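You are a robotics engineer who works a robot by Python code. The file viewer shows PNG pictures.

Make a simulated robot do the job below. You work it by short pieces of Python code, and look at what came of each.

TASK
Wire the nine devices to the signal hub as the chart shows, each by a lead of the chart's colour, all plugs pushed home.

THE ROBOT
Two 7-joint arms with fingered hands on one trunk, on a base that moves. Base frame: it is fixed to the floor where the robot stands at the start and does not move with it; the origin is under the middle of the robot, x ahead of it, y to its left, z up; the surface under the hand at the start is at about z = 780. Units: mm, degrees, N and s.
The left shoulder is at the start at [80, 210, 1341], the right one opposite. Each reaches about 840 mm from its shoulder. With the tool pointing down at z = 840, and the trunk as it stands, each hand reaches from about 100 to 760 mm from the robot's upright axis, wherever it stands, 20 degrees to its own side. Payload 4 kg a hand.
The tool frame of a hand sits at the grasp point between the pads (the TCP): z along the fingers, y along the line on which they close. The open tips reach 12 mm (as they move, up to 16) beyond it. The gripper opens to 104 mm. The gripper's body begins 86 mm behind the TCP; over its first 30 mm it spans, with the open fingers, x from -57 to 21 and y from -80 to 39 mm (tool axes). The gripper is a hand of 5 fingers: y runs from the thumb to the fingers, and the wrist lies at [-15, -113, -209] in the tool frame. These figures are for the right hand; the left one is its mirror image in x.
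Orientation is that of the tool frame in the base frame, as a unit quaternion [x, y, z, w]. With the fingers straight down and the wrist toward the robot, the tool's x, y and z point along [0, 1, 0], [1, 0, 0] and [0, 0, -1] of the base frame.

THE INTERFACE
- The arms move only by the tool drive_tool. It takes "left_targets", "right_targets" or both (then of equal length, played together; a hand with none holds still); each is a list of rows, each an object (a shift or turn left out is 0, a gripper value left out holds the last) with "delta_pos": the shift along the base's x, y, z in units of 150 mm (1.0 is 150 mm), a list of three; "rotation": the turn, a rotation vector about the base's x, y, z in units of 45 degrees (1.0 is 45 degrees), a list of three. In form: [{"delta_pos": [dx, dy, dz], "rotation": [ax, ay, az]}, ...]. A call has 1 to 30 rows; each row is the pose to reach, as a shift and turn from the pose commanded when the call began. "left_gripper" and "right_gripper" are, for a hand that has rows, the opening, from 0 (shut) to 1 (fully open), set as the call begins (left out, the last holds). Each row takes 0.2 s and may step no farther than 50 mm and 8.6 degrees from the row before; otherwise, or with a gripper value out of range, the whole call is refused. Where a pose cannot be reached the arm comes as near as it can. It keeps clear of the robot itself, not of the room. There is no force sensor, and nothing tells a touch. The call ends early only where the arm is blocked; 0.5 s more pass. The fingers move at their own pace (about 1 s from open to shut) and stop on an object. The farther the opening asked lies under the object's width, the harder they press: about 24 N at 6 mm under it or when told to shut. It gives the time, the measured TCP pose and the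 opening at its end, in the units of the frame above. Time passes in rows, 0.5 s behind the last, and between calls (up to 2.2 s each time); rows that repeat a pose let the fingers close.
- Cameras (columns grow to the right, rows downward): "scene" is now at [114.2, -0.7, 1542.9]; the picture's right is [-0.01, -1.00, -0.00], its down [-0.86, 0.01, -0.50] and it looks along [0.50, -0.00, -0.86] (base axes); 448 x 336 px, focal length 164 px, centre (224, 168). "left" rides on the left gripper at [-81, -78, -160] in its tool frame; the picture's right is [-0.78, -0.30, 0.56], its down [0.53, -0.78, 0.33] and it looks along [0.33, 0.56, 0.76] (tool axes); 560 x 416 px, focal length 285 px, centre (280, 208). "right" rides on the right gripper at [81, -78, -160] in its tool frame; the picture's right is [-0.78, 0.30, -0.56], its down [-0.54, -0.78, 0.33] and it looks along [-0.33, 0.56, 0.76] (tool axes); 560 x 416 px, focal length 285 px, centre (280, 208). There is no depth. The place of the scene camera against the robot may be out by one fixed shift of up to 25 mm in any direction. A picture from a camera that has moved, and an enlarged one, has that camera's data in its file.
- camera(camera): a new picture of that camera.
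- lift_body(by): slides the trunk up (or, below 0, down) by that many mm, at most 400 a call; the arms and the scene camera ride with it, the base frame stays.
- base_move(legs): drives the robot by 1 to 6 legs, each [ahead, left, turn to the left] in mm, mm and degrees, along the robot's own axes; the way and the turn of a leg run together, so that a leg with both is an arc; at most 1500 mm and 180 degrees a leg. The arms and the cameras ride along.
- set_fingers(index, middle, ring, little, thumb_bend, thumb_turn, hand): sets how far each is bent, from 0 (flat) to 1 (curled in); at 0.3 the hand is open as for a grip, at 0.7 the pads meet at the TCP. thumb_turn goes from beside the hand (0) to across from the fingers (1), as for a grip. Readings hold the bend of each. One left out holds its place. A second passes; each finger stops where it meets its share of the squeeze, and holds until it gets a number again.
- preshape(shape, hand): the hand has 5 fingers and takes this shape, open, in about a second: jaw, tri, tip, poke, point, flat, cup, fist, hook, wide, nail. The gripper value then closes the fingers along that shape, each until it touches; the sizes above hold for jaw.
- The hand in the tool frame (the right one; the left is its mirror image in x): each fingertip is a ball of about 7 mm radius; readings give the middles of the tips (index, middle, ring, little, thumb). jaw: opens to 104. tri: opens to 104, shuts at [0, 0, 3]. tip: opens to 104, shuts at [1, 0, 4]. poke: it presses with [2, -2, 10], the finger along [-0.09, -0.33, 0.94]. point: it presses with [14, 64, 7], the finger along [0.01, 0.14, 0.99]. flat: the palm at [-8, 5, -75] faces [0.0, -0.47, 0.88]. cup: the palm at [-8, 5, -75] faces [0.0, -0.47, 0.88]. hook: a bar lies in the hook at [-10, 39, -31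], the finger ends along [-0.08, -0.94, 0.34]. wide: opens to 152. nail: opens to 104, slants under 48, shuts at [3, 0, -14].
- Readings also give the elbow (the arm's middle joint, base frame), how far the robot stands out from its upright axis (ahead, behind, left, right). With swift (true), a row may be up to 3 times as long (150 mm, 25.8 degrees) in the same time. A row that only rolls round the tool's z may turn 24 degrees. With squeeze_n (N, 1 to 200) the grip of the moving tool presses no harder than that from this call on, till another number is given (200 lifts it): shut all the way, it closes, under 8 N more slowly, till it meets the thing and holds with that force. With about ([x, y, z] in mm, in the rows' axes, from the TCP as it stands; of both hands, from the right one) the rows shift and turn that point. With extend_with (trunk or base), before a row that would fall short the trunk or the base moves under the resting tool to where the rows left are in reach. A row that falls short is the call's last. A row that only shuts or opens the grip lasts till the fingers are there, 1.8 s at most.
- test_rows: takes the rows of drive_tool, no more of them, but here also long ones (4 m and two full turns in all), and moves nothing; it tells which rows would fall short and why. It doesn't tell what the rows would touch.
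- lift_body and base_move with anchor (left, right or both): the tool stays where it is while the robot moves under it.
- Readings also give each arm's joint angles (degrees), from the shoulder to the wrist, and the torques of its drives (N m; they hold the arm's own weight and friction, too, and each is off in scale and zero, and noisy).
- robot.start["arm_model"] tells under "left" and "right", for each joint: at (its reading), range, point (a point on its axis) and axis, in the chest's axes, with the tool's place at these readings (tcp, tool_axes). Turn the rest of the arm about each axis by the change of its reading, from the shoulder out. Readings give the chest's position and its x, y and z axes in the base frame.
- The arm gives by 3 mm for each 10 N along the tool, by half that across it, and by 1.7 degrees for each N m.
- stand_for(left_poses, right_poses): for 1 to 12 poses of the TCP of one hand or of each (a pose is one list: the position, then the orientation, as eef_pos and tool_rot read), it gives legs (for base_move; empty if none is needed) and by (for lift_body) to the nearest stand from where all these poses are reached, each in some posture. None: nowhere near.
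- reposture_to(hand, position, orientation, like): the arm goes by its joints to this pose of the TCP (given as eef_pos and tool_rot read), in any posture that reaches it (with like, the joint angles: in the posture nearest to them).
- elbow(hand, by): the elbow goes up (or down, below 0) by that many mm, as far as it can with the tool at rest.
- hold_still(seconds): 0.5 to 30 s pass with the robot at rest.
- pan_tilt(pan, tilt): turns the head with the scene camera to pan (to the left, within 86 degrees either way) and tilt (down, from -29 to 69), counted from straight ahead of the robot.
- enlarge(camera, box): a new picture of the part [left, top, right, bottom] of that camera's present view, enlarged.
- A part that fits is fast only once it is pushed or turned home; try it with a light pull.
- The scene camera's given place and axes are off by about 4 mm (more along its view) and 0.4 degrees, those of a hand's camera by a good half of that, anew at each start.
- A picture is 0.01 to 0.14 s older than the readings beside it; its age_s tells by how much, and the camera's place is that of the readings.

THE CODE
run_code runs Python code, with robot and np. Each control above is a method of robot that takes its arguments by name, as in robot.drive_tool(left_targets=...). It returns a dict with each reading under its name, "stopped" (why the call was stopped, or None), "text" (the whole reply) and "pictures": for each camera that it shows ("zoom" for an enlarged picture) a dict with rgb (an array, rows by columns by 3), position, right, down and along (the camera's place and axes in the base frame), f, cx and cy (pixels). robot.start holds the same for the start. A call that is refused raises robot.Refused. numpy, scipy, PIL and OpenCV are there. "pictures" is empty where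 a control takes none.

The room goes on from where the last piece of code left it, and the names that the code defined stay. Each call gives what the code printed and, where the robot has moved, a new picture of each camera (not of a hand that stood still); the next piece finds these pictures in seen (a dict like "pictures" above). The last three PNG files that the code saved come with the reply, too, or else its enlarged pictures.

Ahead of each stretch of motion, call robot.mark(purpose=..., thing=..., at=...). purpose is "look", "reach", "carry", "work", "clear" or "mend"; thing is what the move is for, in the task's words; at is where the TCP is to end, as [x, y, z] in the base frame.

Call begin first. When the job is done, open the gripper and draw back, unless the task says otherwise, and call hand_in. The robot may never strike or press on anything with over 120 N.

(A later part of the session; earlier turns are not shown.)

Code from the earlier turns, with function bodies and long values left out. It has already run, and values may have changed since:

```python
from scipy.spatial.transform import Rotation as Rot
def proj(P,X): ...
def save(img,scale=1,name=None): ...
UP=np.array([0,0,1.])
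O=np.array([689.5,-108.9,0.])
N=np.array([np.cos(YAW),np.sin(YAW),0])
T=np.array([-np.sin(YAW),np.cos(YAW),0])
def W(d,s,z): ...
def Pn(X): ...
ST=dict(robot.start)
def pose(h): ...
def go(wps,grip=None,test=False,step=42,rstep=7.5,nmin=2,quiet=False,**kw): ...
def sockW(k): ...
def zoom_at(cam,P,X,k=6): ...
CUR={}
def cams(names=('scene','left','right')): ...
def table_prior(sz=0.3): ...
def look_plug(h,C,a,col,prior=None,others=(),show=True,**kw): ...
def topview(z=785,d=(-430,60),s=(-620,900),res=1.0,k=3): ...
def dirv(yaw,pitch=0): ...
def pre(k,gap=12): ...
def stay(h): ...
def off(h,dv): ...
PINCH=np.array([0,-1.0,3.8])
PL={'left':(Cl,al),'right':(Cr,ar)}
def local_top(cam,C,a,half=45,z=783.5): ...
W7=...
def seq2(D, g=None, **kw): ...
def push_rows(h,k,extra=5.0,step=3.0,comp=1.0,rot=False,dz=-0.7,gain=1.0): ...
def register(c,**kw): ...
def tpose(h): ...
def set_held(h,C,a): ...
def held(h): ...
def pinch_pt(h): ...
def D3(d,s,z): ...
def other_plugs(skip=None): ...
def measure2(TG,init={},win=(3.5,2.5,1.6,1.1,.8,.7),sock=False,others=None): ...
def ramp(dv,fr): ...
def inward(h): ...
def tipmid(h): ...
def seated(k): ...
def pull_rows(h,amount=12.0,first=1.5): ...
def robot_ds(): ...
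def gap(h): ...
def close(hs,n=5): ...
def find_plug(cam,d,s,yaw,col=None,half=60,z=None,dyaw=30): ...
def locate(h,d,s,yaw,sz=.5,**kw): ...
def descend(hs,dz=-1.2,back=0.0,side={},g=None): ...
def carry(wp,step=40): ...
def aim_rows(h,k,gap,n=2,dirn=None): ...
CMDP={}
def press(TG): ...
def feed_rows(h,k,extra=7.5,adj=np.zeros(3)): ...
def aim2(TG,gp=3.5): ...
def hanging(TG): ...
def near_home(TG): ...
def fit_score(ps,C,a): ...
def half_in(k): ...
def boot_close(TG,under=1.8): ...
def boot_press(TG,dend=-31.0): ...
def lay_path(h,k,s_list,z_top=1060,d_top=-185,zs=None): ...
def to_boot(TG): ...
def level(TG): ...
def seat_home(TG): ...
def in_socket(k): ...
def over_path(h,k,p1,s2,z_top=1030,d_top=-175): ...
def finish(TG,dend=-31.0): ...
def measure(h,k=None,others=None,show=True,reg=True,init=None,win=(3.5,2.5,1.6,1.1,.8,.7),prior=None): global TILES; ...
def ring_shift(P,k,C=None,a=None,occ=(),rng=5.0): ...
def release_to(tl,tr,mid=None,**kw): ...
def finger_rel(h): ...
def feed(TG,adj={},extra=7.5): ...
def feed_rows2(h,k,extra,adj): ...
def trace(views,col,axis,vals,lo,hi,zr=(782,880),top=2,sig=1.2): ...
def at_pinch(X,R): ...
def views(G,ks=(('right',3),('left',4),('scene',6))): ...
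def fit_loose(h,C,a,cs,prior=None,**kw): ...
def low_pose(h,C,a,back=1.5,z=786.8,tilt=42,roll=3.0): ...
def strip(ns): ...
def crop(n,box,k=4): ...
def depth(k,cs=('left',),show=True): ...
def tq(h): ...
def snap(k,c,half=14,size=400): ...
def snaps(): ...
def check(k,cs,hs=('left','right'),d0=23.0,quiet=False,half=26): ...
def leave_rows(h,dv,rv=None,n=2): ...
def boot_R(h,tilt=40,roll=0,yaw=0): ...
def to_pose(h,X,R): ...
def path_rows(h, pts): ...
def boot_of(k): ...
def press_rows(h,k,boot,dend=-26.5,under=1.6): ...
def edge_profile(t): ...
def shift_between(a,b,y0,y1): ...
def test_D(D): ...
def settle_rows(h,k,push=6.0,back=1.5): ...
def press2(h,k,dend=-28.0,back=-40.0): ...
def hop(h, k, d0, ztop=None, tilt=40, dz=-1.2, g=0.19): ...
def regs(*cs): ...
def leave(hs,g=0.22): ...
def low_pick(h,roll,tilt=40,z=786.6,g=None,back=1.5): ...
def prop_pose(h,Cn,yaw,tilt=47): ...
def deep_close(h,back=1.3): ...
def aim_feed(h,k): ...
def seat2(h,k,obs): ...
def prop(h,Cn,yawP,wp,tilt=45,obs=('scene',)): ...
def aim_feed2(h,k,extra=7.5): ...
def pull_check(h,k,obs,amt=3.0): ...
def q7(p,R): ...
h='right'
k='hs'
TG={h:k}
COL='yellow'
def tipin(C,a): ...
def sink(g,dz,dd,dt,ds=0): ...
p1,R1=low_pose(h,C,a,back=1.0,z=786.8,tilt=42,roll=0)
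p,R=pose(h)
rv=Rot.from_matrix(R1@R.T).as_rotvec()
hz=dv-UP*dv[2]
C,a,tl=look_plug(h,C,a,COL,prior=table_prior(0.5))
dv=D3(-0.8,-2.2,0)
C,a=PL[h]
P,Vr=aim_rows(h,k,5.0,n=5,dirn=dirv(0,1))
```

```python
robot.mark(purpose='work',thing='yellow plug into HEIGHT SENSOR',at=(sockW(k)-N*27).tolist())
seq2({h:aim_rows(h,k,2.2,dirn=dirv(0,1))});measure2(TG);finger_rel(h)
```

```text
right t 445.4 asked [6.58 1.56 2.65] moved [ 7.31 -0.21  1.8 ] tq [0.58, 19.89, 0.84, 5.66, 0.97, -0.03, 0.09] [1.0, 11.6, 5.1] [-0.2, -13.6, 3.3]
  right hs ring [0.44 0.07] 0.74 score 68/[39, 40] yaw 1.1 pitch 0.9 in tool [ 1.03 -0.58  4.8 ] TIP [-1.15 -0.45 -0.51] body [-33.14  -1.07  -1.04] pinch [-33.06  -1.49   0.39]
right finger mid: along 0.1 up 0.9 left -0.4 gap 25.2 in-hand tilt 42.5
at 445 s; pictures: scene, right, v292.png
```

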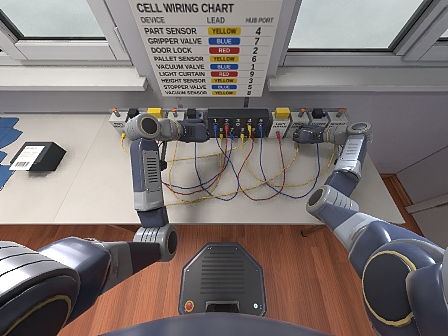

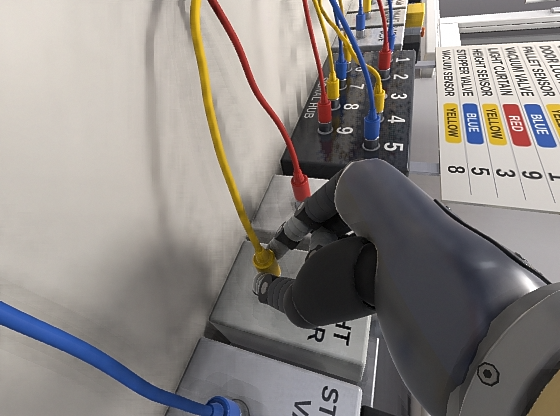

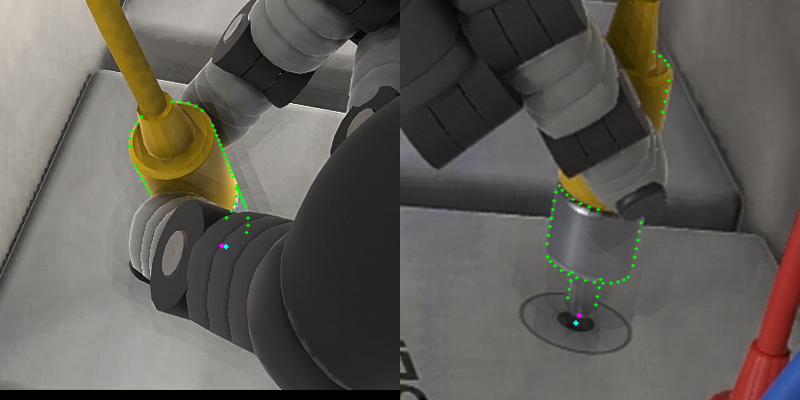

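```python
ok=feed(TG,extra=5.0);print(ok)
```

```text
right t 446.7 asked [11.65 -0.05  0.53] moved [7.54 1.64 0.3 ] tq [0.02, 23.48, 0.85, 7.1, 1.41, 1.01, -0.35] [1.0, 11.6, 5.1] [1.5, -13.0, 3.1]
  right hs ring [ 0.25 -0.2 ] 0.78 score 62/[39, 38] yaw -0.4 pitch 6.1 in tool [4.79 0.39 4.34] TIP [3.14 1.25 0.4 ] body [-28.68   1.48  -2.99] pinch [-25.53   0.16   0.68]
right finger mid: along 2.7 up 2.3 left -1.0 gap 24.6 in-hand tilt 37.1
False
at 447 s; pictures: scene, right, v293.png
```

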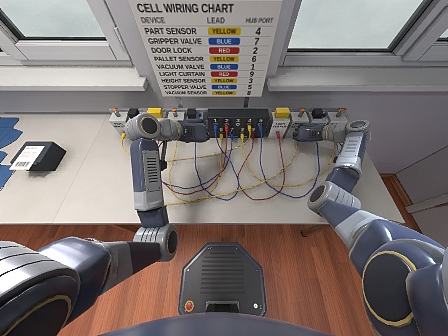

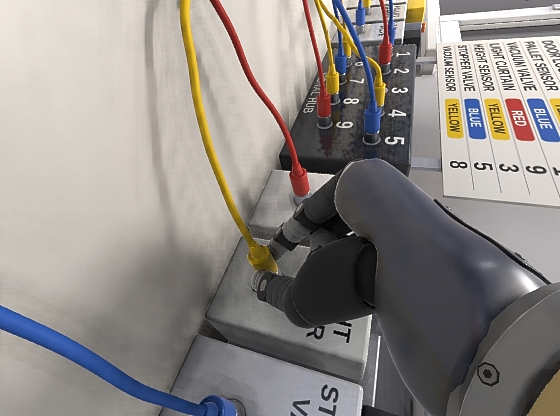

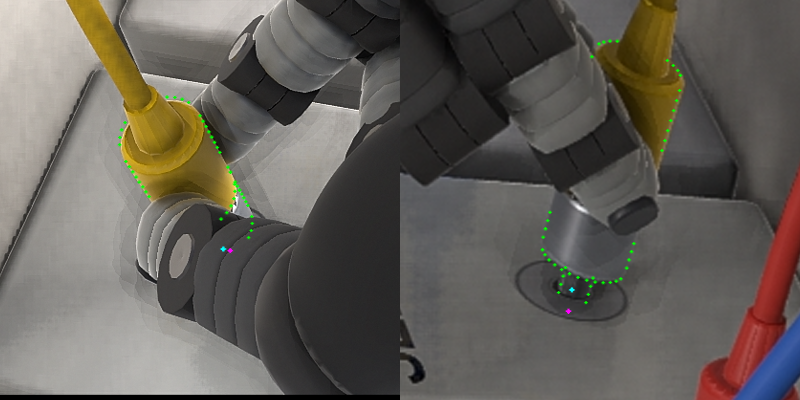

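```python
measure(h,k,reg=False,prior=in_socket(k),others=['left'],show=False)
adj=D3(0.5,-0.8,2.8);seq2({h:([adj*.7,adj],None)});CMDP[h]=CMDP[h]+adj
measure2(TG,init={h:(sockW(k)-N*27.5-UP*1.0,dirv(0,2))},sock=True);finger_rel(h)
```

```text
right hs ring [ 0.27 -0.21] 0.74 score 57/[39, 37] yaw -1.9 pitch 5.6 in tool [4.7  0.3  4.37] TIP [3.24 0.33 0.18] body [-28.59   1.39  -2.94] pinch [-25.53   0.16   0.68]
right t 447.4 asked [ 0.5 -0.8  2.8] moved [ 0.96 -1.68  1.3 ] tq [-0.15, 24.38, 1.19, 7.66, 1.46, 0.9, -0.26] [0.4, 9.5, 5.0] [1.5, -13.0, 3.1]
  right hs ring [ 0.19 -0.12] 0.73 score 62/[32, 41] yaw -1.8 pitch 2.2 in tool [4.77 1.5  3.9 ] TIP [ 3.91 -0.08 -0.09] body [-28.05   0.91  -1.34] pinch [-24.57  -1.51   1.98]
right finger mid: along 3.2 up 2.4 left -3.1 gap 22.5 in-hand tilt 40.8
at 447 s; pictures: scene, v294.png
```

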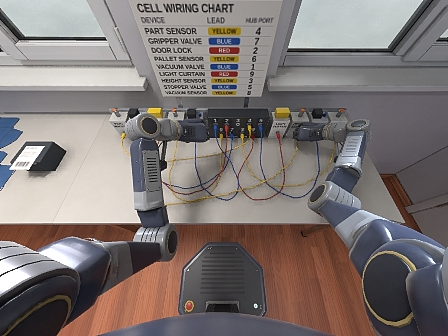

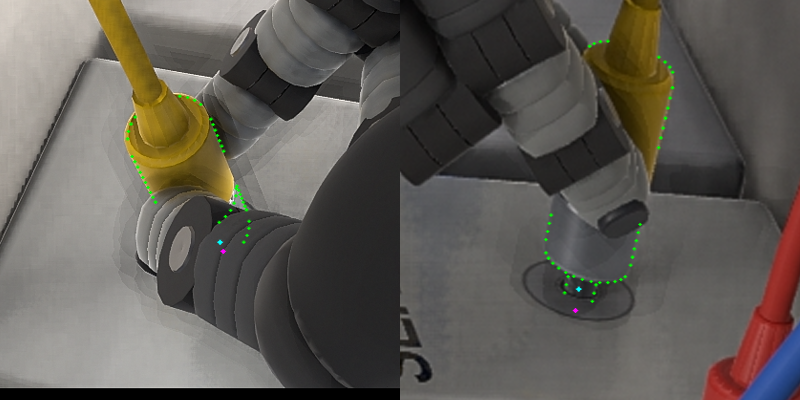

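```python
ok=seat2('right','hs','left');print(ok)
```

```text
right t 448.5 asked [-25.38   2.34  -8.93] moved [-22.41   3.09  -7.8 ] tq [0.3, 17.99, 0.25, 6.17, 0.99, -0.07, 0.02] [0.6, 19.3, 3.6] [1.6, -19.2, 2.9]
  right hs ring [ 0.26 -0.18] 0.77 score 82/[32, 59] yaw -2.2 pitch 5.6 in tool [-15.32  -1.64  14.73] TIP [ 3.5   0.21 -0.05] body [-28.32   1.42  -3.18] pinch [-46.97   1.56  -5.8 ]
right t 450.6 asked [-0.25 -1.56  5.2 ] moved [-1.01 -1.37  6.3 ] tq [0.77, 20.16, 1.16, 6.44, 1.04, 0.13, 0.02] [0.6, 6.5, 4.8] [-0.2, -10.2, 3.5]
  right hs ring [ 0.28 -0.16] 0.74 score 64/[2, 67] yaw 1.4 pitch 2.2 in tool [-13.17  -2.65  18.75] TIP [ 3.87 -0.14 -0.02] body [-28.09  -0.89  -1.28] pinch [-47.97   0.2    0.5 ]
finger offset [-0.9   1.55  2.52]
right t 452.5 asked [ 7.97 -0.12  2.08] moved [9.2  0.68 2.  ] tq [0.18, 19.73, 0.98, 6.98, 1.2, 0.47, -0.14] [0.9, 5.1, 4.2] [3.1, -9.6, 4.8]
hs  l:0.69 body [-22.68   0.13  -0.86] n [58]
[-38.78   0.87   2.49] 14.7
True
at 452 s; pictures: scene, right, v295.png, v296.png, v297.png
```

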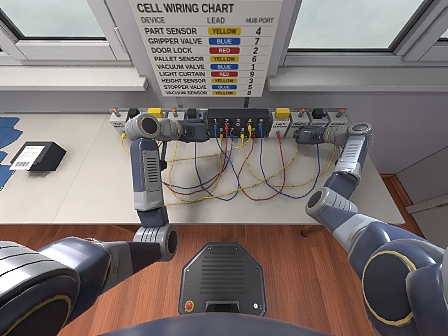

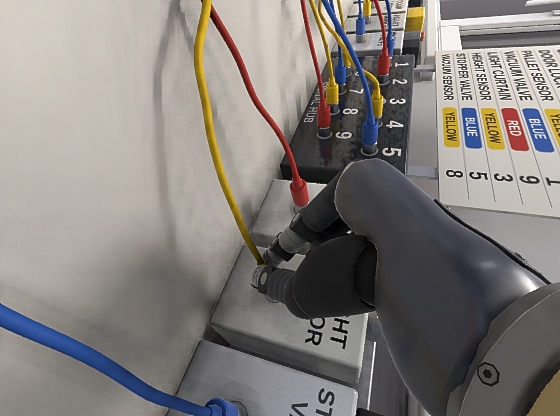

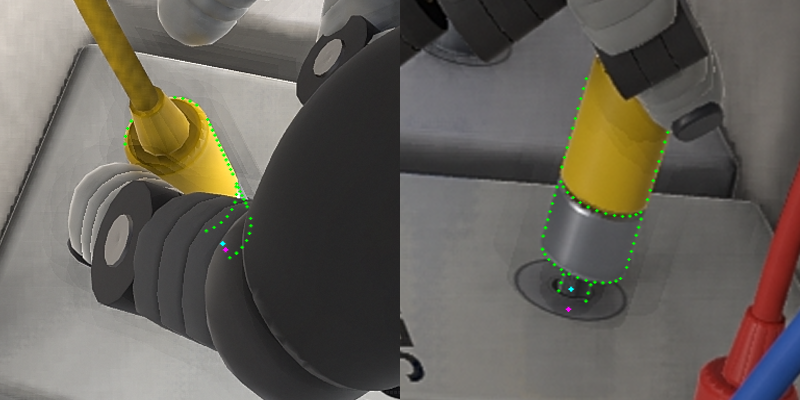

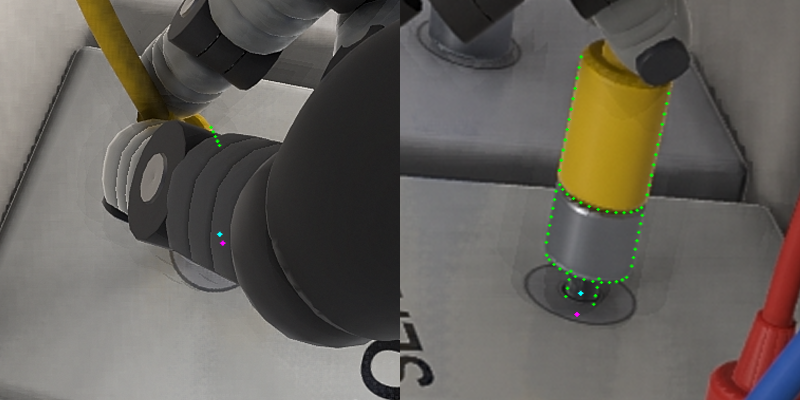

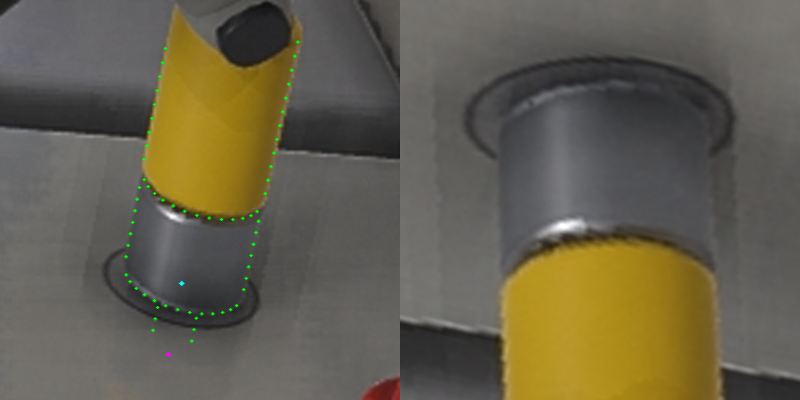

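```python
robot.mark(purpose='work',thing='light pull on the HEIGHT SENSOR plug',at=(sockW(k)-N*41).tolist())
pull_check('right','hs','left')
```

```text
right t 453.4 asked [-3.  0.  0.] moved [-4.26  0.07  0.5 ] tq [1.32, 16.94, 0.52, 5.28, 0.47, 0.05, 0.12] [2.8, -0.4, 3.3] [-1.6, -7.0, 2.4]
hs  l:0.70 body [-23.3   -0.08  -2.39] n [64]
right t 455.1 asked [ 3.5  -0.    1.72] moved [ 4.   -3.04  0.5 ] tq [0.99, 18.58, 0.66, 5.98, 0.96, 0.04, 0.01] [2.8, -0.4, 3.3] [-5.8, -4.1, 2.5]
hs  l:0.73 body [-23.75   0.06  -3.39] n [62]
pull moved it 0.61 3.6999999999999997
at 457 s; pictures: scene, v298.png
```

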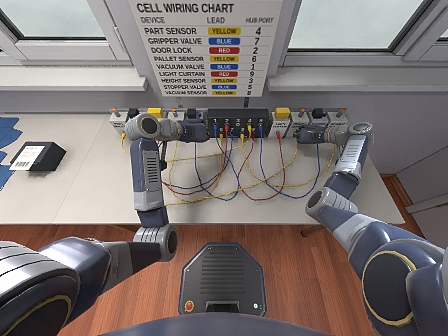

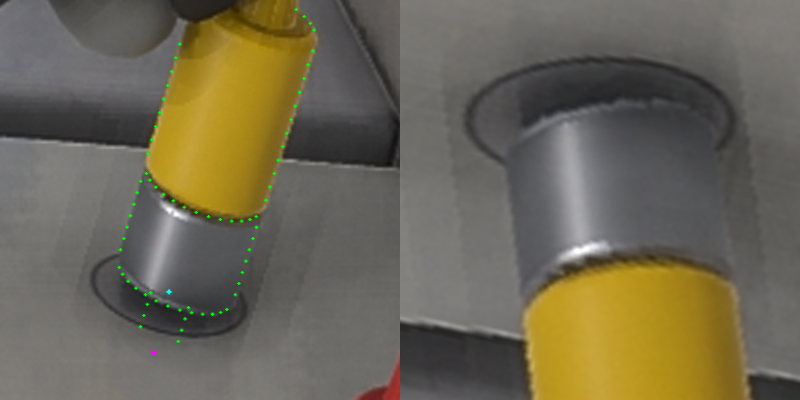

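```python
print(Pn(pinch_pt(h))-Pn(sockW(k)))
robot.mark(purpose='mend',thing='re-grip the boot of the HEIGHT SENSOR plug',at=(sockW(k)-N*45).tolist())
R1=tpose(h)[1];b=sockW(k)+D3(-44.5,0.3,-3.5)
P0=pinch_pt(h)
seq2({h:path_rows(h,[(P0+D3(-1,1,0.5),R1),(P0*.4+b*.6+UP*1.5,R1),(b,R1)])},g=0.19,squeeze_n=10)
regs();tl=check(k,['left','right']);print(Pn(pinch_pt(h))-Pn(sockW(k)),Pn(boot_of(k))-Pn(sockW(k)));save(np.hstack(tl))
```

```text
[-39.03  -2.1    3.5 ]
right t 458.0 asked [-5.47  2.4  -7.  ] moved [-4.56  4.77 -7.1 ] tq [0.03, 18.5, 0.64, 6.34, 0.96, -0.05, 0.07] [0.7, 16.9, 4.5] [0.2, -18.4, 2.7]
hs  l:0.71 r:no ring body [-23.49  -0.55  -2.41] n [57, 25]
[-43.6    2.67  -3.6 ] [-43.91  -0.77  -4.3 ]
at 458 s; pictures: scene, right, v299.png
```

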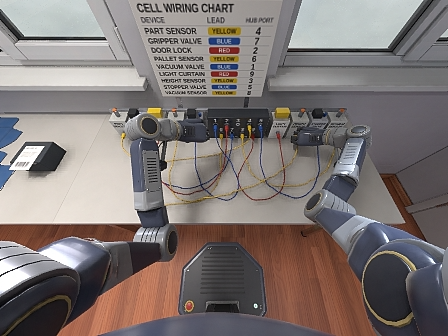

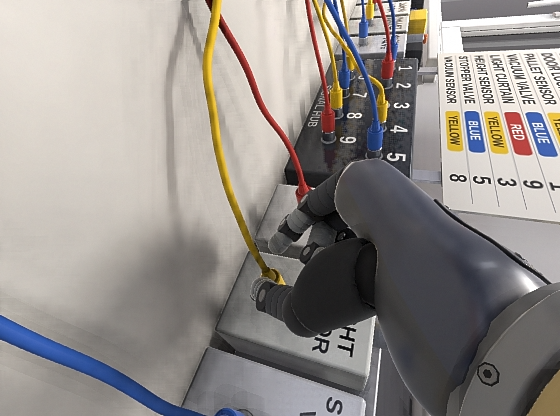

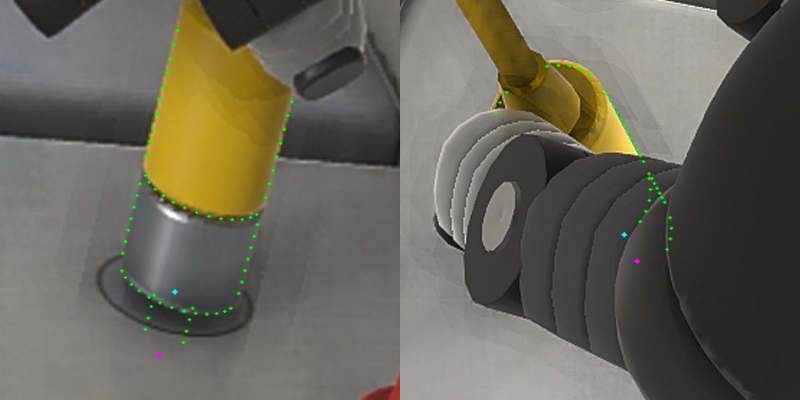

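```python
robot.mark(purpose='work',thing='press the yellow plug home in HEIGHT SENSOR',at=(sockW(k)-N*38).tolist())
boot=boot_of(k);dv=boot-UP*1.6-pinch_pt(h)+T*0.6
seq2({h:([dv,dv,dv,dv+UP*1.8,dv+UP*3.4],None)},g=0,squeeze_n=10)
regs();tl=check(k,['left']);print('pinch',Pn(pinch_pt(h))-Pn(sockW(k)),'boot',Pn(boot_of(k))-Pn(sockW(k)),gap(h));save(np.hstack(tl+[snap(k,'left')[:400,:400]]))
```

```text
right t 459.5 asked [-0.31 -2.84  1.1 ] moved [-0.3 -4.7  1.2] tq [0.7, 18.29, 0.83, 6.66, 1.04, -0.12, 0.01] [0.6, 7.5, 4.2] [-0.2, -9.1, 2.6]
hs  l:0.64 body [-23.61   0.17  -0.58] n [61]
pinch [-43.9   -2.03  -2.4 ] boot [-44.11   0.32  -1.13] 16.6
at 459 s; pictures: scene, right, v300.png
```

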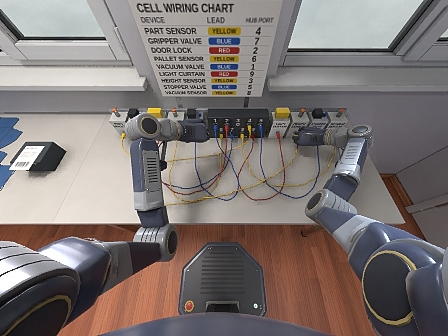

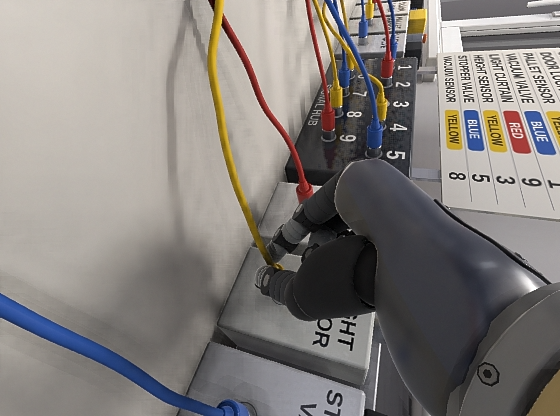

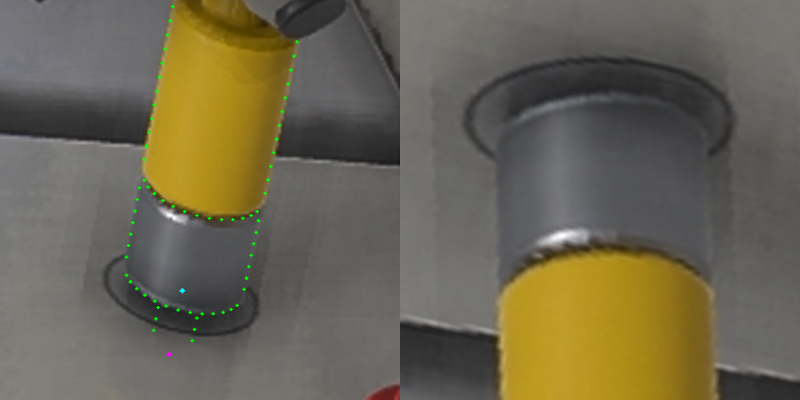

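```python
P,_=press2(h,k,dend=-27.5);seq2({h:(P,None)})
regs();tl=check(k,['left']);print('pinch',Pn(pinch_pt(h))-Pn(sockW(k)),gap(h));save(np.hstack(tl+[snap(k,'left')[:400,:400]]))
```

```text
right t 461.0 asked [3.9  0.9  1.13] moved [5.03 0.15 2.1 ] tq [-0.1, 19.59, 0.68, 6.47, 1.37, 0.01, -0.05] [3.3, 8.7, 4.7] [2.3, -7.6, 3.0]
hs  l:0.69 body [-22.11   0.45  -0.48] n [55]
pinch [-38.87  -1.88  -0.3 ] 16.299999999999997
at 461 s; pictures: scene, right, v301.png
```

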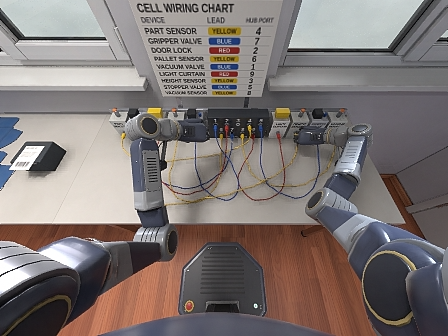

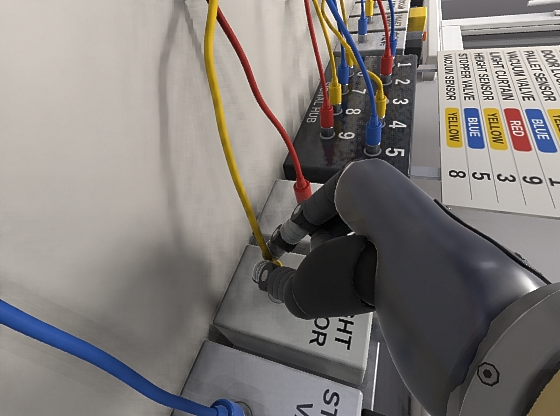

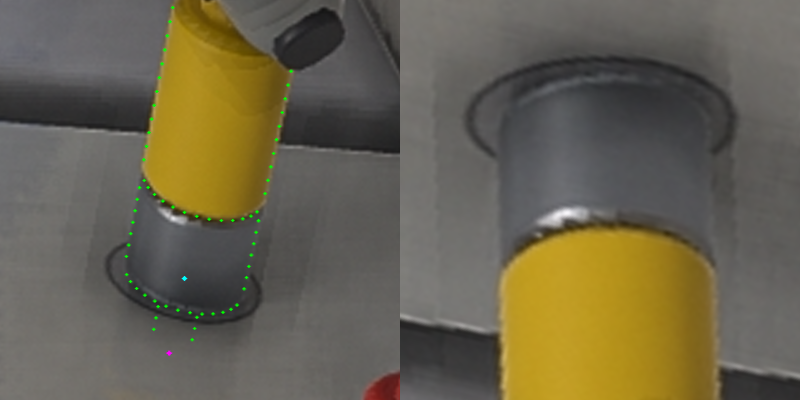

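```python
robot.mark(purpose='work',thing='light pull on the HEIGHT SENSOR plug',at=(sockW(k)-N*41).tolist())
pull_check('right','hs','left')
```

```text
right t 461.9 asked [-3.  0.  0.] moved [-3.25  1.43  0.3 ] tq [0.14, 17.58, 0.7, 5.52, 0.87, -0.26, 0.14] [0.7, 8.5, 5.3] [0.8, -8.1, 3.3]
hs  l:0.68 body [-22.08   0.23   0.02] n [59]
right t 462.8 asked [ 3.5  -0.   -0.01] moved [ 1.54 -1.49 -1.1 ] tq [-0.1, 19.82, 0.76, 6.78, 1.37, 0.36, -0.05] [0.7, 8.5, 5.3] [0.9, -6.8, 2.7]
hs  l:0.69 body [-22.16   0.23  -0.13] n [58]
pull moved it -0.04 15.3
at 463 s; pictures: scene, v302.png
```

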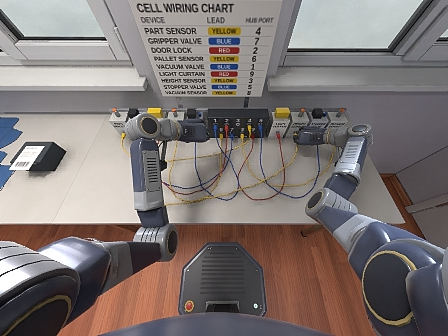

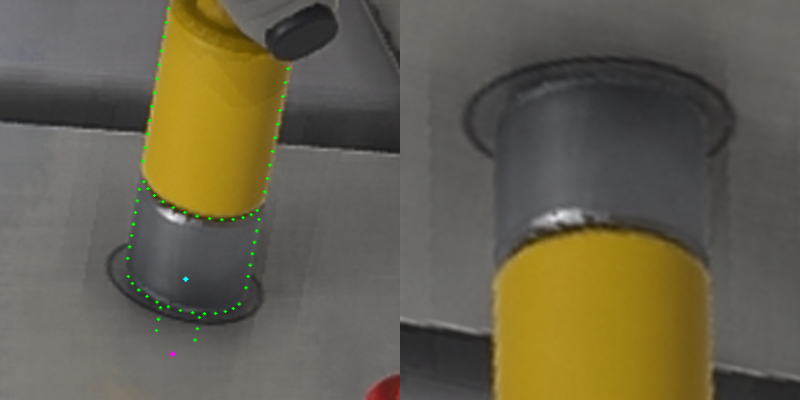

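```python
robot.mark(purpose='clear',thing='HEIGHT SENSOR plug',at=(pinch_pt('right')+D3(-9,0,16)).tolist())
leave(['right']);regs('left','right','scene');tl=check('hs',['left','right']);tl+=check('lc',['left','right']);save(np.hstack(tl))
cams(['right','scene']);save(CUR['right'],1.5)
save(zoom_at('scene',CUR['scene'],W(-340,350,788),3))
```

```text
right t 464.5 asked [-9.  0. 16.] moved [-8.28  2.59 15.9 ] tq [0.43, 19.47, 0.54, 5.97, 0.96, 0.05, -0.04] [0.2, 19.3, 4.2] [0.0, -18.7, 2.1]
hs  l:0.70 r:no ring body [-21.97  -0.37   0.44] n [60, 16]
lc  l:0.76 r:no ring body [-21.98  -2.02  -1.57] n [60, 29]
at 464 s; pictures: scene, right, v303.png, v304.png, v305.png
```

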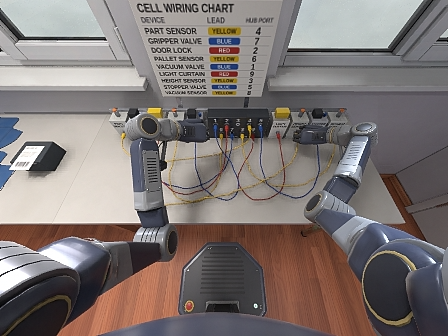

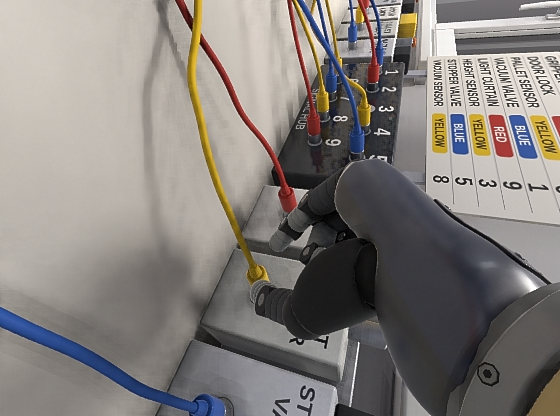

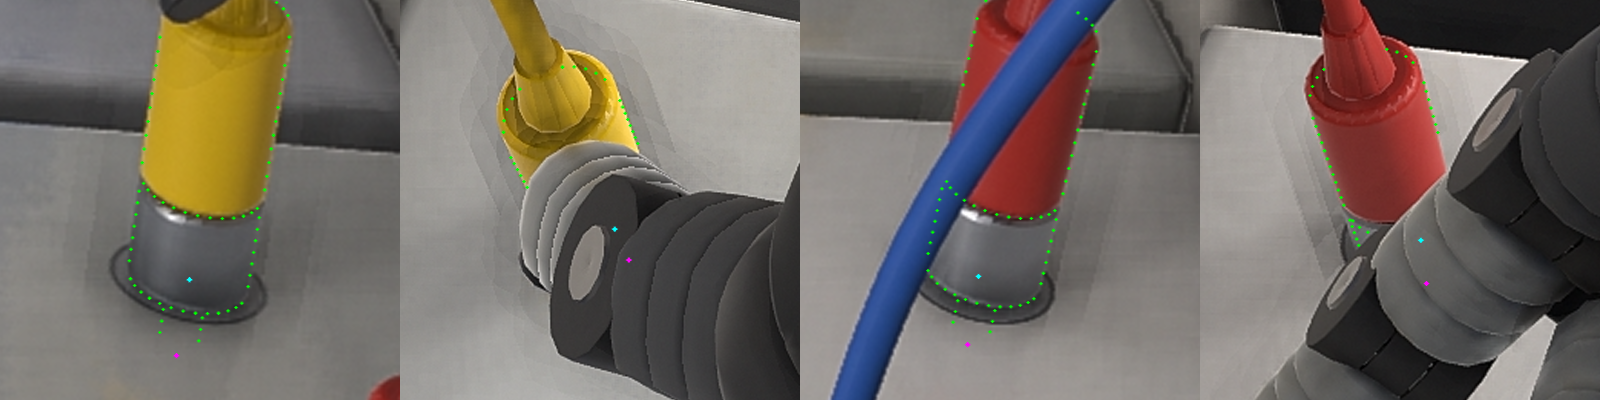

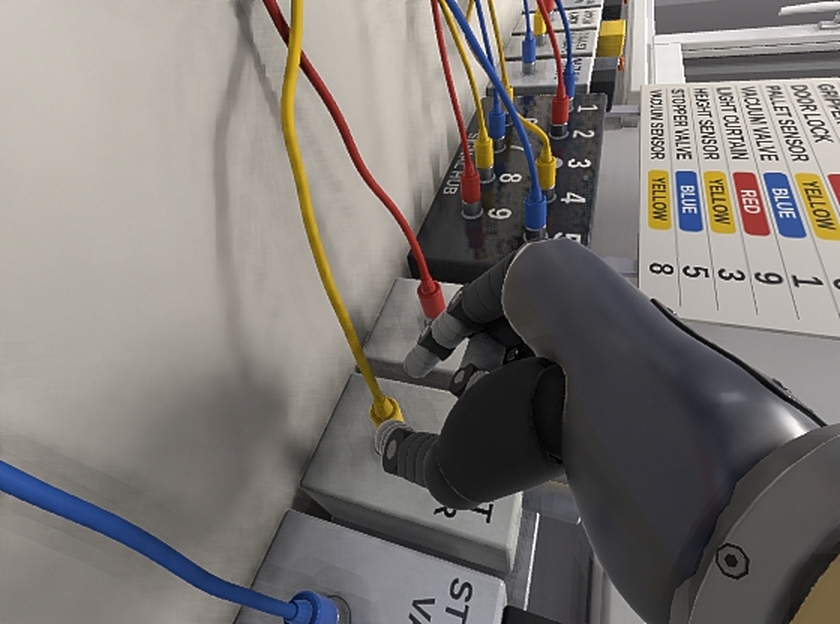

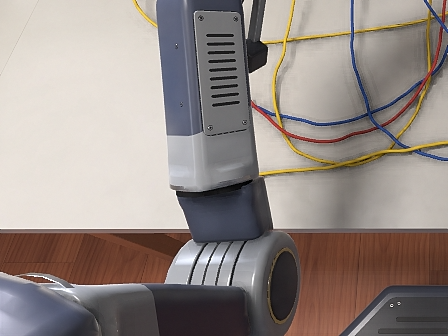

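```python
def cam_at(h,X,R):
    p0,R0=pose(h);c=CUR[h];p=X-R@PINCH;Q=R@R0.T
    return dict(c,position=p+Q@(np.array(c['position'])-p0),right=Q@c['right'],down=Q@c['down'],along=Q@c['along'])
cams(['left','right'])
for X,yw in((W(-135,-190,912),0),(W(-135,-230,912),0),(W(-135,-270,912),0),(W(-110,-220,925),0),(W(-110,-250,925),0)):
    c=cam_at('right',X,boot_R('right',40,0,yw));print(Pn(X),'cam',Pn(c['position']),[proj(c,np.array([sockW(k_)-N*dd]))[0].round().tolist() for k_,dd in((3,0),(3,45),(4,20),(4,50))])
Rh=boot_R('left',40,0,92);P0,R0=pinch_pt('left'),pose('left')[1]
wpL=[at_pinch(W(-220,260,935),boot_R('left',40,0,40)),at_pinch(W(-335,345,870),Rh)]
wpR=[at_pinch(W(-80,-268,890),boot_R('right',40)),at_pinch(W(-120,-235,918),boot_R('right',40))]
go({'left':wpL,'right':wpR},test=True)
c=cam_at('left',W(-335,345,870),Rh);print(Pn(c['position']),[proj(c,np.array([W(-350,s_,788)]))[0].round().tolist() for s_ in(300,340,380,420)])
print(ST['left_elbow'] if 'left_elbow' in ST else [k_ for k_ in ST])
```

```text
[-135. -190.  912.] cam [-302.71 -266.34  985.08] [[315.0, 189.0], [310.0, 166.0], [304.0, 207.0], [299.0, 191.0]]
[-135. -230.  912.] cam [-302.71 -306.34  985.08] [[321.0, 169.0], [317.0, 146.0], [311.0, 184.0], [307.0, 168.0]]
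[-135. -270.  912.] cam [-302.71 -346.34  985.08] [[326.0, 152.0], [323.0, 129.0], [317.0, 164.0], [314.0, 148.0]]
[-110. -220.  925.] cam [-277.71 -296.34  998.08] [[308.0, 161.0], [303.0, 136.0], [297.0, 176.0], [292.0, 159.0]]
[-110. -250.  925.] cam [-277.71 -326.34  998.08] [[313.0, 148.0], [308.0, 123.0], [302.0, 161.0], [298.0, 143.0]]
13 rows: every row is in reach
left fingertips at the last pose, as now bent (base frame): [[430.0, 283.0, 870.0], [404.0, 258.0, 915.0], [402.0, 267.0, 931.0], [401.0, 271.0, 944.0], [391.0, 286.0, 871.0]]
right fingertips at the last pose, as now bent (base frame): [[538.0, -304.0, 918.0], [508.0, -323.0, 962.0], [515.0, -327.0, 980.0], [520.0, -329.0, 992.0], [532.0, -341.0, 919.0]]
[-407.88  175.41  945.06] [[431.0, 230.0], [397.0, 258.0], [371.0, 280.0], [350.0, 297.0]]
[236.6, 203.7, 933.4]
at 464 s; pictures: scene
```

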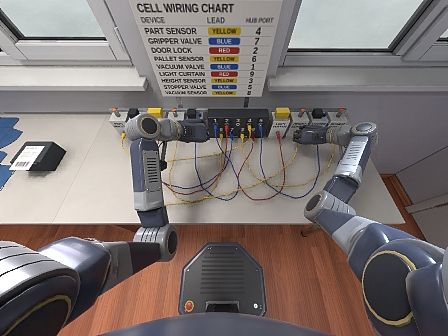

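```python
wpR=[at_pinch(W(-80,-268,890),boot_R('right',40)),at_pinch(W(-115,-240,922),boot_R('right',40))]
robot.mark(purpose='reach',thing='free plug of the HEIGHT SENSOR lead',at=W(-335,345,870).tolist())
go({'left':wpL,'right':wpR},grip={'left':0.3})
regs('scene','right');save(topview(z=785,d=(-430,40),s=(0,700),res=0.7,k=4))
```

```text
left t 467.6 dsz [-333.92  344.45  873.6 ] w 31.3 q [-24.0, -23.0, 0.0, 127.0, -48.0, -81.0, 10.0]
right t 467.6 dsz [-116.79 -238.68  925.1 ] w 23.0 q [23.0, 32.0, 12.0, 83.0, 47.0, -101.0, -123.0]
  err left [-0.    1.85  0.69] [ 0.02 -0.16  0.14]
  err right [0.65 0.32 0.19] [-0.07 -0.21  0.02]
at 468 s; pictures: scene, right, left, v306.png
```

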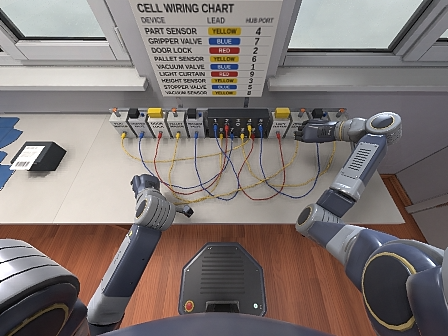

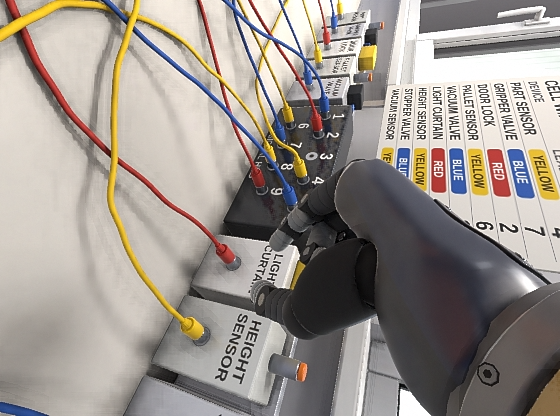

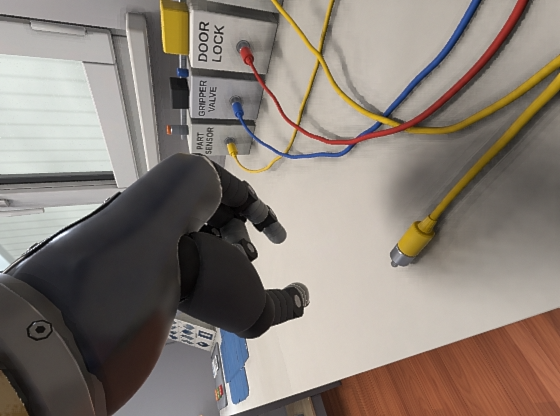

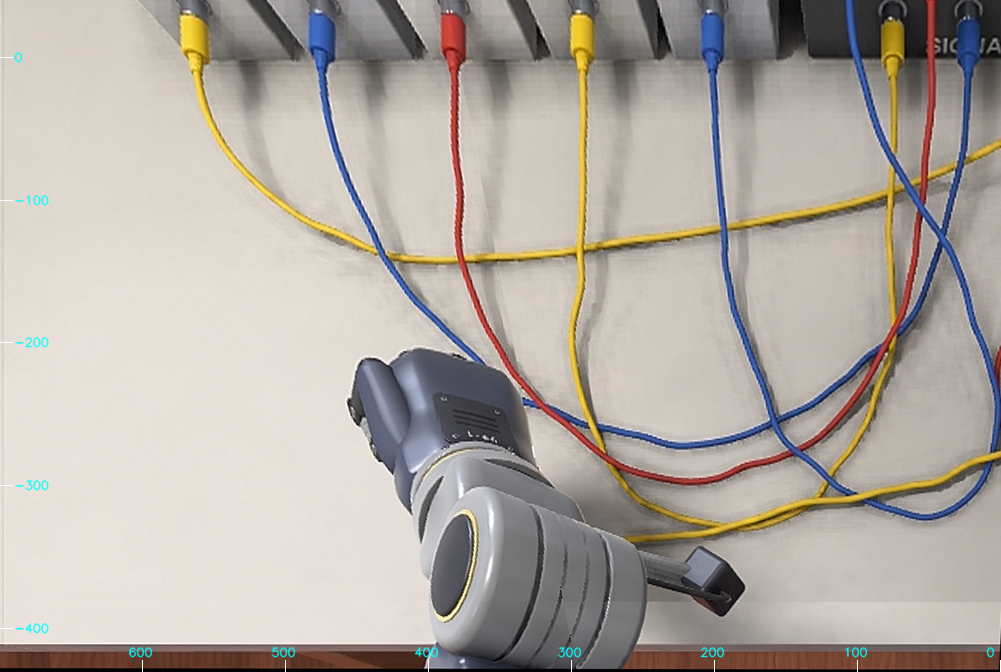

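```python
h='left';k=3;TG={h:k};COL='yellow'
save(np.hstack(locate(h,-352,325,95)))
C,a=PL[h];print(Pn(C),np.degrees(np.arctan2(a@T,a@N)))
regs('right','scene');save(zoom_at('right',CUR['right'],W(-40,0,860),2.5))
for k_ in('hs','lc',9,8,4,5,2,1): check(k_,['right'])
```

```text
found 0.95 [-346.   315.   788.6]
fit n [76] rms 0.43 C [-344.83  316.26  788.1 ] yaw 98.6 pitch -0.3 sd [0.21 0.35 0.39 0.13 0.16] {}
  in tool [-76.24 -12.18  47.57] axis [0.758, -0.112, 0.643] tips [-0.2 22.2  3.7] [  0.  -24.    3.3]
[-344.83  316.26  788.1 ] 98.55008720050537
hs  r:0.90 body [-23.44   0.89   1.55] n [71]
lc  r:0.79 body [-22.41  -0.73  -0.75] n [72]
9  r:0.96 body [-23.79   0.52   0.82] n [72]
8  r:0.87 body [-23.56   0.15   0.46] n [48]
4  r:0.97 body [-22.63  -0.74  -0.47] n [74]
5  r:no ring body [-23.32  -0.99  -0.48] n [41]
2  r:0.97 body [-23.22  -0.23  -0.49] n [74]
1  r:1.00 body [-23.4   -0.49   1.32] n [72]
at 468 s; pictures: v307.png, v308.png
```

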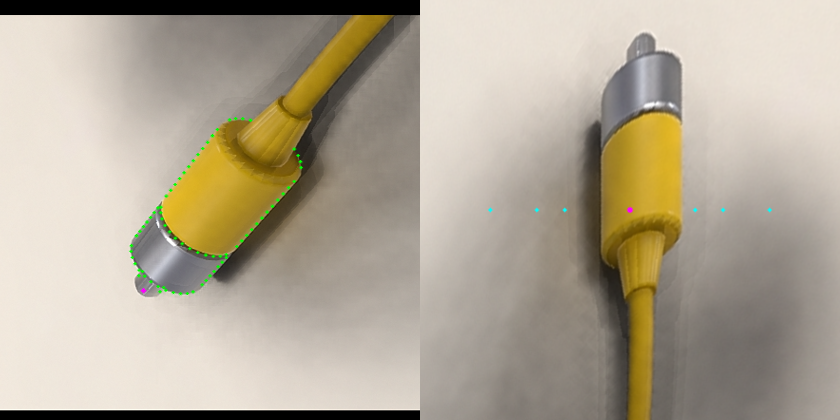

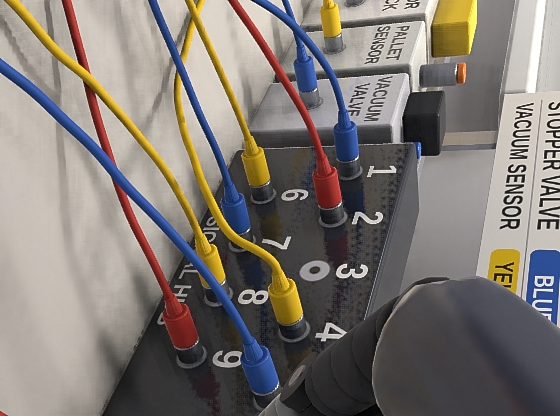

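```python
regs('left','scene')
G=W(-300,200,785);V=views(G,(('left',1.6),('scene',6)))
save(V['left']);save(V['scene'])
_=trace(V,'red','s',[160,175,190,205,220,235],-320,-260,zr=(780,800),top=1)
_=trace(V,'blue','s',[175,190,205,220],-290,-250,zr=(780,800),top=1)
_=trace(V,'yellow','s',[160,175,190,205,220,235,250],-350,-290,zr=(780,800),top=2)
```

```text
red s 160 [(np.float64(-282.6), np.float64(787.0), [0.30000001192092896, 1.0])]
red s 175 [(np.float64(-289.0), np.float64(794.0), [0.30000001192092896, 1.0])]
red s 190 [(np.float64(-291.6), np.float64(786.0), [0.30000001192092896, 1.0])]
red s 205 [(np.float64(-298.5), np.float64(790.7), [1.0, 1.0])]
red s 220 [(np.float64(-298.8), np.float64(790.4), [1.0, 1.0])]
red s 235 [(np.float64(-296.9), np.float64(791.1), [1.0, 1.0])]
blue s 175 [(np.float64(-267.6), np.float64(794.9), [0.30000001192092896, 1.0])]
blue s 190 [(np.float64(-271.6), np.float64(793.9), [0.30000001192092896, 1.0])]
blue s 205 [(np.float64(-270.8), np.float64(786.4), [1.0, 1.0])]
blue s 220 [(np.float64(-271.8), np.float64(785.5), [1.0, 1.0])]
yellow s 160 [(np.float64(-323.6), np.float64(792.7), [0.30000001192092896, 1.0]), (np.float64(-319.4), np.float64(782.3), [0.30000001192092896, 1.0])]
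yellow s 175 [(np.float64(-330.0), np.float64(795.8), [0.30000001192092896, 1.0]), (np.float64(-325.8), np.float64(785.3), [0.30000001192092896, 1.0])]
yellow s 190 [(np.float64(-333.4), np.float64(797.9), [0.30000001192092896, 1.0]), (np.float64(-327.5), np.float64(782.1), [0.30000001192092896, 1.0])]
yellow s 205 [(np.float64(-329.9), np.float64(796.6), [1.0, 1.0]), (np.float64(-326.5), np.float64(787.0), [1.0, 1.0])]
yellow s 220 [(np.float64(-338.5), np.float64(797.3), [1.0, 1.0]), (np.float64(-335.0), np.float64(788.4), [1.0, 1.0])]
yellow s 235 [(np.float64(-339.0), np.float64(794.6), [1.0, 1.0]), (np.float64(-321.1), np.float64(796.4), [1.0, 1.0])]
yellow s 250 [(np.float64(-313.1), np.float64(795.6), [1.0, 1.0]), (np.float64(-337.4), np.float64(788.1), [1.0, 1.0])]
at 468 s; pictures: v309.png, v310.png
```

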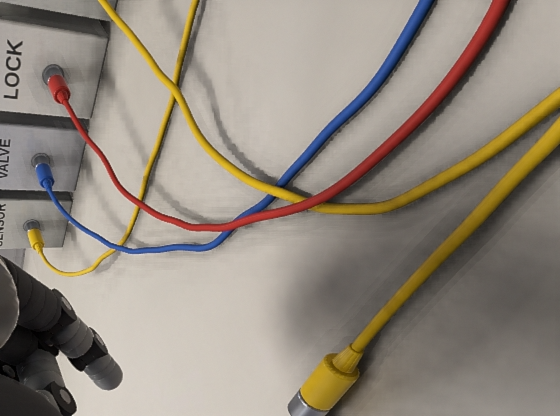

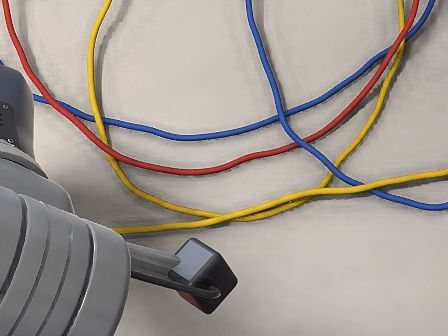

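```python
C,a=PL[h];p,R=low_pose(h,C,a,back=1.5,z=787.6,tilt=40,roll=0)
go({h:[(p+UP*20,R),(p,R)]},test=True)
robot.mark(purpose='reach',thing='free plug of the HEIGHT SENSOR lead',at=p.tolist())
low_pick('left',roll=0,z=787.6)
```

```text
3 rows: every row is in reach
left fingertips at the last pose, as now bent (base frame): [[419.0, 255.0, 787.0], [393.0, 227.0, 832.0], [390.0, 236.0, 848.0], [389.0, 240.0, 861.0], [373.0, 254.0, 788.0]]
left t 469.0 dsz [-343.46  312.47  792.  ] w 31.4 q [-27.0, -20.0, -6.0, 109.0, -54.0, -83.0, 32.0]
  err left [-0.2  -0.04  1.49] [-0.13 -0.08  0.26]
fit n [65] rms 0.45 C [-346.07  318.36  788.49] yaw 98.1 pitch 0.0 sd [0.44 0.97 0.42 0.21 0.19] {}
  in tool [ 2.53 -1.69  6.68] axis [0.768, 0.012, 0.641] tips [-0.2 22.2  3.7] [  1.  -23.4   2.4]
pinch-plug [ 1.26 -3.64  0.59]
left t 470.3 dsz [-340.52  311.09  792.7 ] w 3.6 q [-27.0, -20.0, -6.0, 109.0, -54.0, -83.0, 32.0]
fit n [37] rms 0.35 C [-341.98  317.33  788.57] yaw 97.9 pitch -1.3 sd [0.71 1.41 0.62 0.44 0.37] {}
  in tool [ 2.25 -0.53  7.27] axis [0.751, 0.017, 0.66] tips [ 0.7 13.1  6. ] [  0.3 -13.2   2.9]
  gap 26.3
[array([-328.21,  317.44,  788.67]), array([-353.86,  311.14,  790.55])]
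at 470 s; pictures: scene, left, v311.png
```

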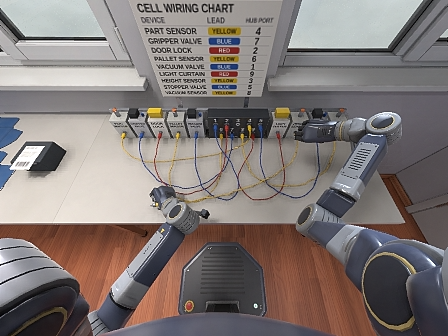

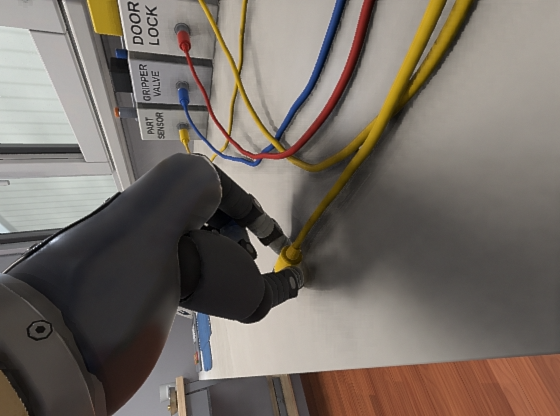

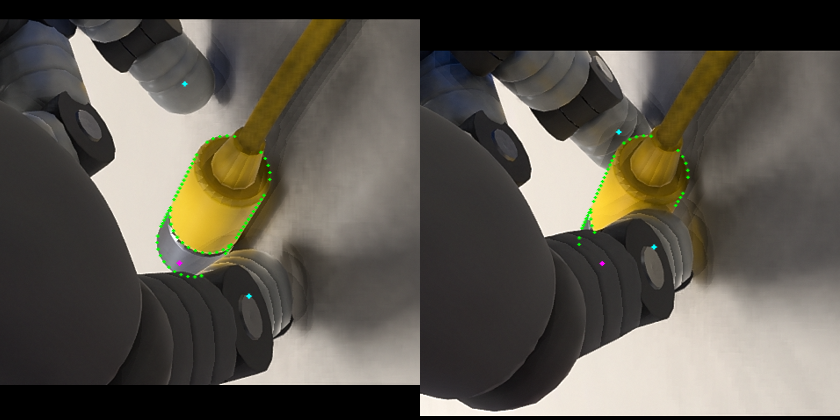

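```python
Cn=W(-302.8,178.7,790.9)
robot.mark(purpose='carry',thing='yellow plug toward port 3, resting it on a cord for a deeper grip',at=Cn.tolist())
wp=[at_pinch(W(-338,306,813),boot_R(h,41,0,88)),at_pinch(W(-316,250,826),boot_R(h,43,0,48))]
ok=prop(h,Cn,18,wp,tilt=45,obs=('scene','right'));print(ok)
```

```text
12 rows: every row is in reach
left fingertips at the last pose, as now bent (base frame): [[416.0, 102.0, 788.0], [380.0, 113.0, 833.0], [387.0, 116.0, 850.0], [389.0, 118.0, 863.0], [410.0, 126.0, 790.0]]
left t 473.3 dsz [-310.51  178.58  792.8 ] w 5.5 q [-63.0, -39.0, 19.0, 115.0, -20.0, -27.0, -20.0]
  err left [-4.04  2.13 -1.89] [ 0.42 -0.06  0.07]
gaps 24.5 38.0
left t 475.2 asked [ 4.04 -2.13 -3.11] moved [ 4.62 -4.46 -2.5 ] tq [-1.29, -1.56, 1.01, 7.19, -0.18, 0.36, 0.25] [0.3, 15.7, 3.7] [0.7, -17.9, 3.0]
fit n [43] rms 0.39 C [-303.44  179.72  790.86] yaw 15.7 pitch 4.4 sd [1.53 0.43 0.47 0.31 0.28] {}
[-0.21 -3.8  -3.23]
True
at 475 s; pictures: scene, left, v312.png
```

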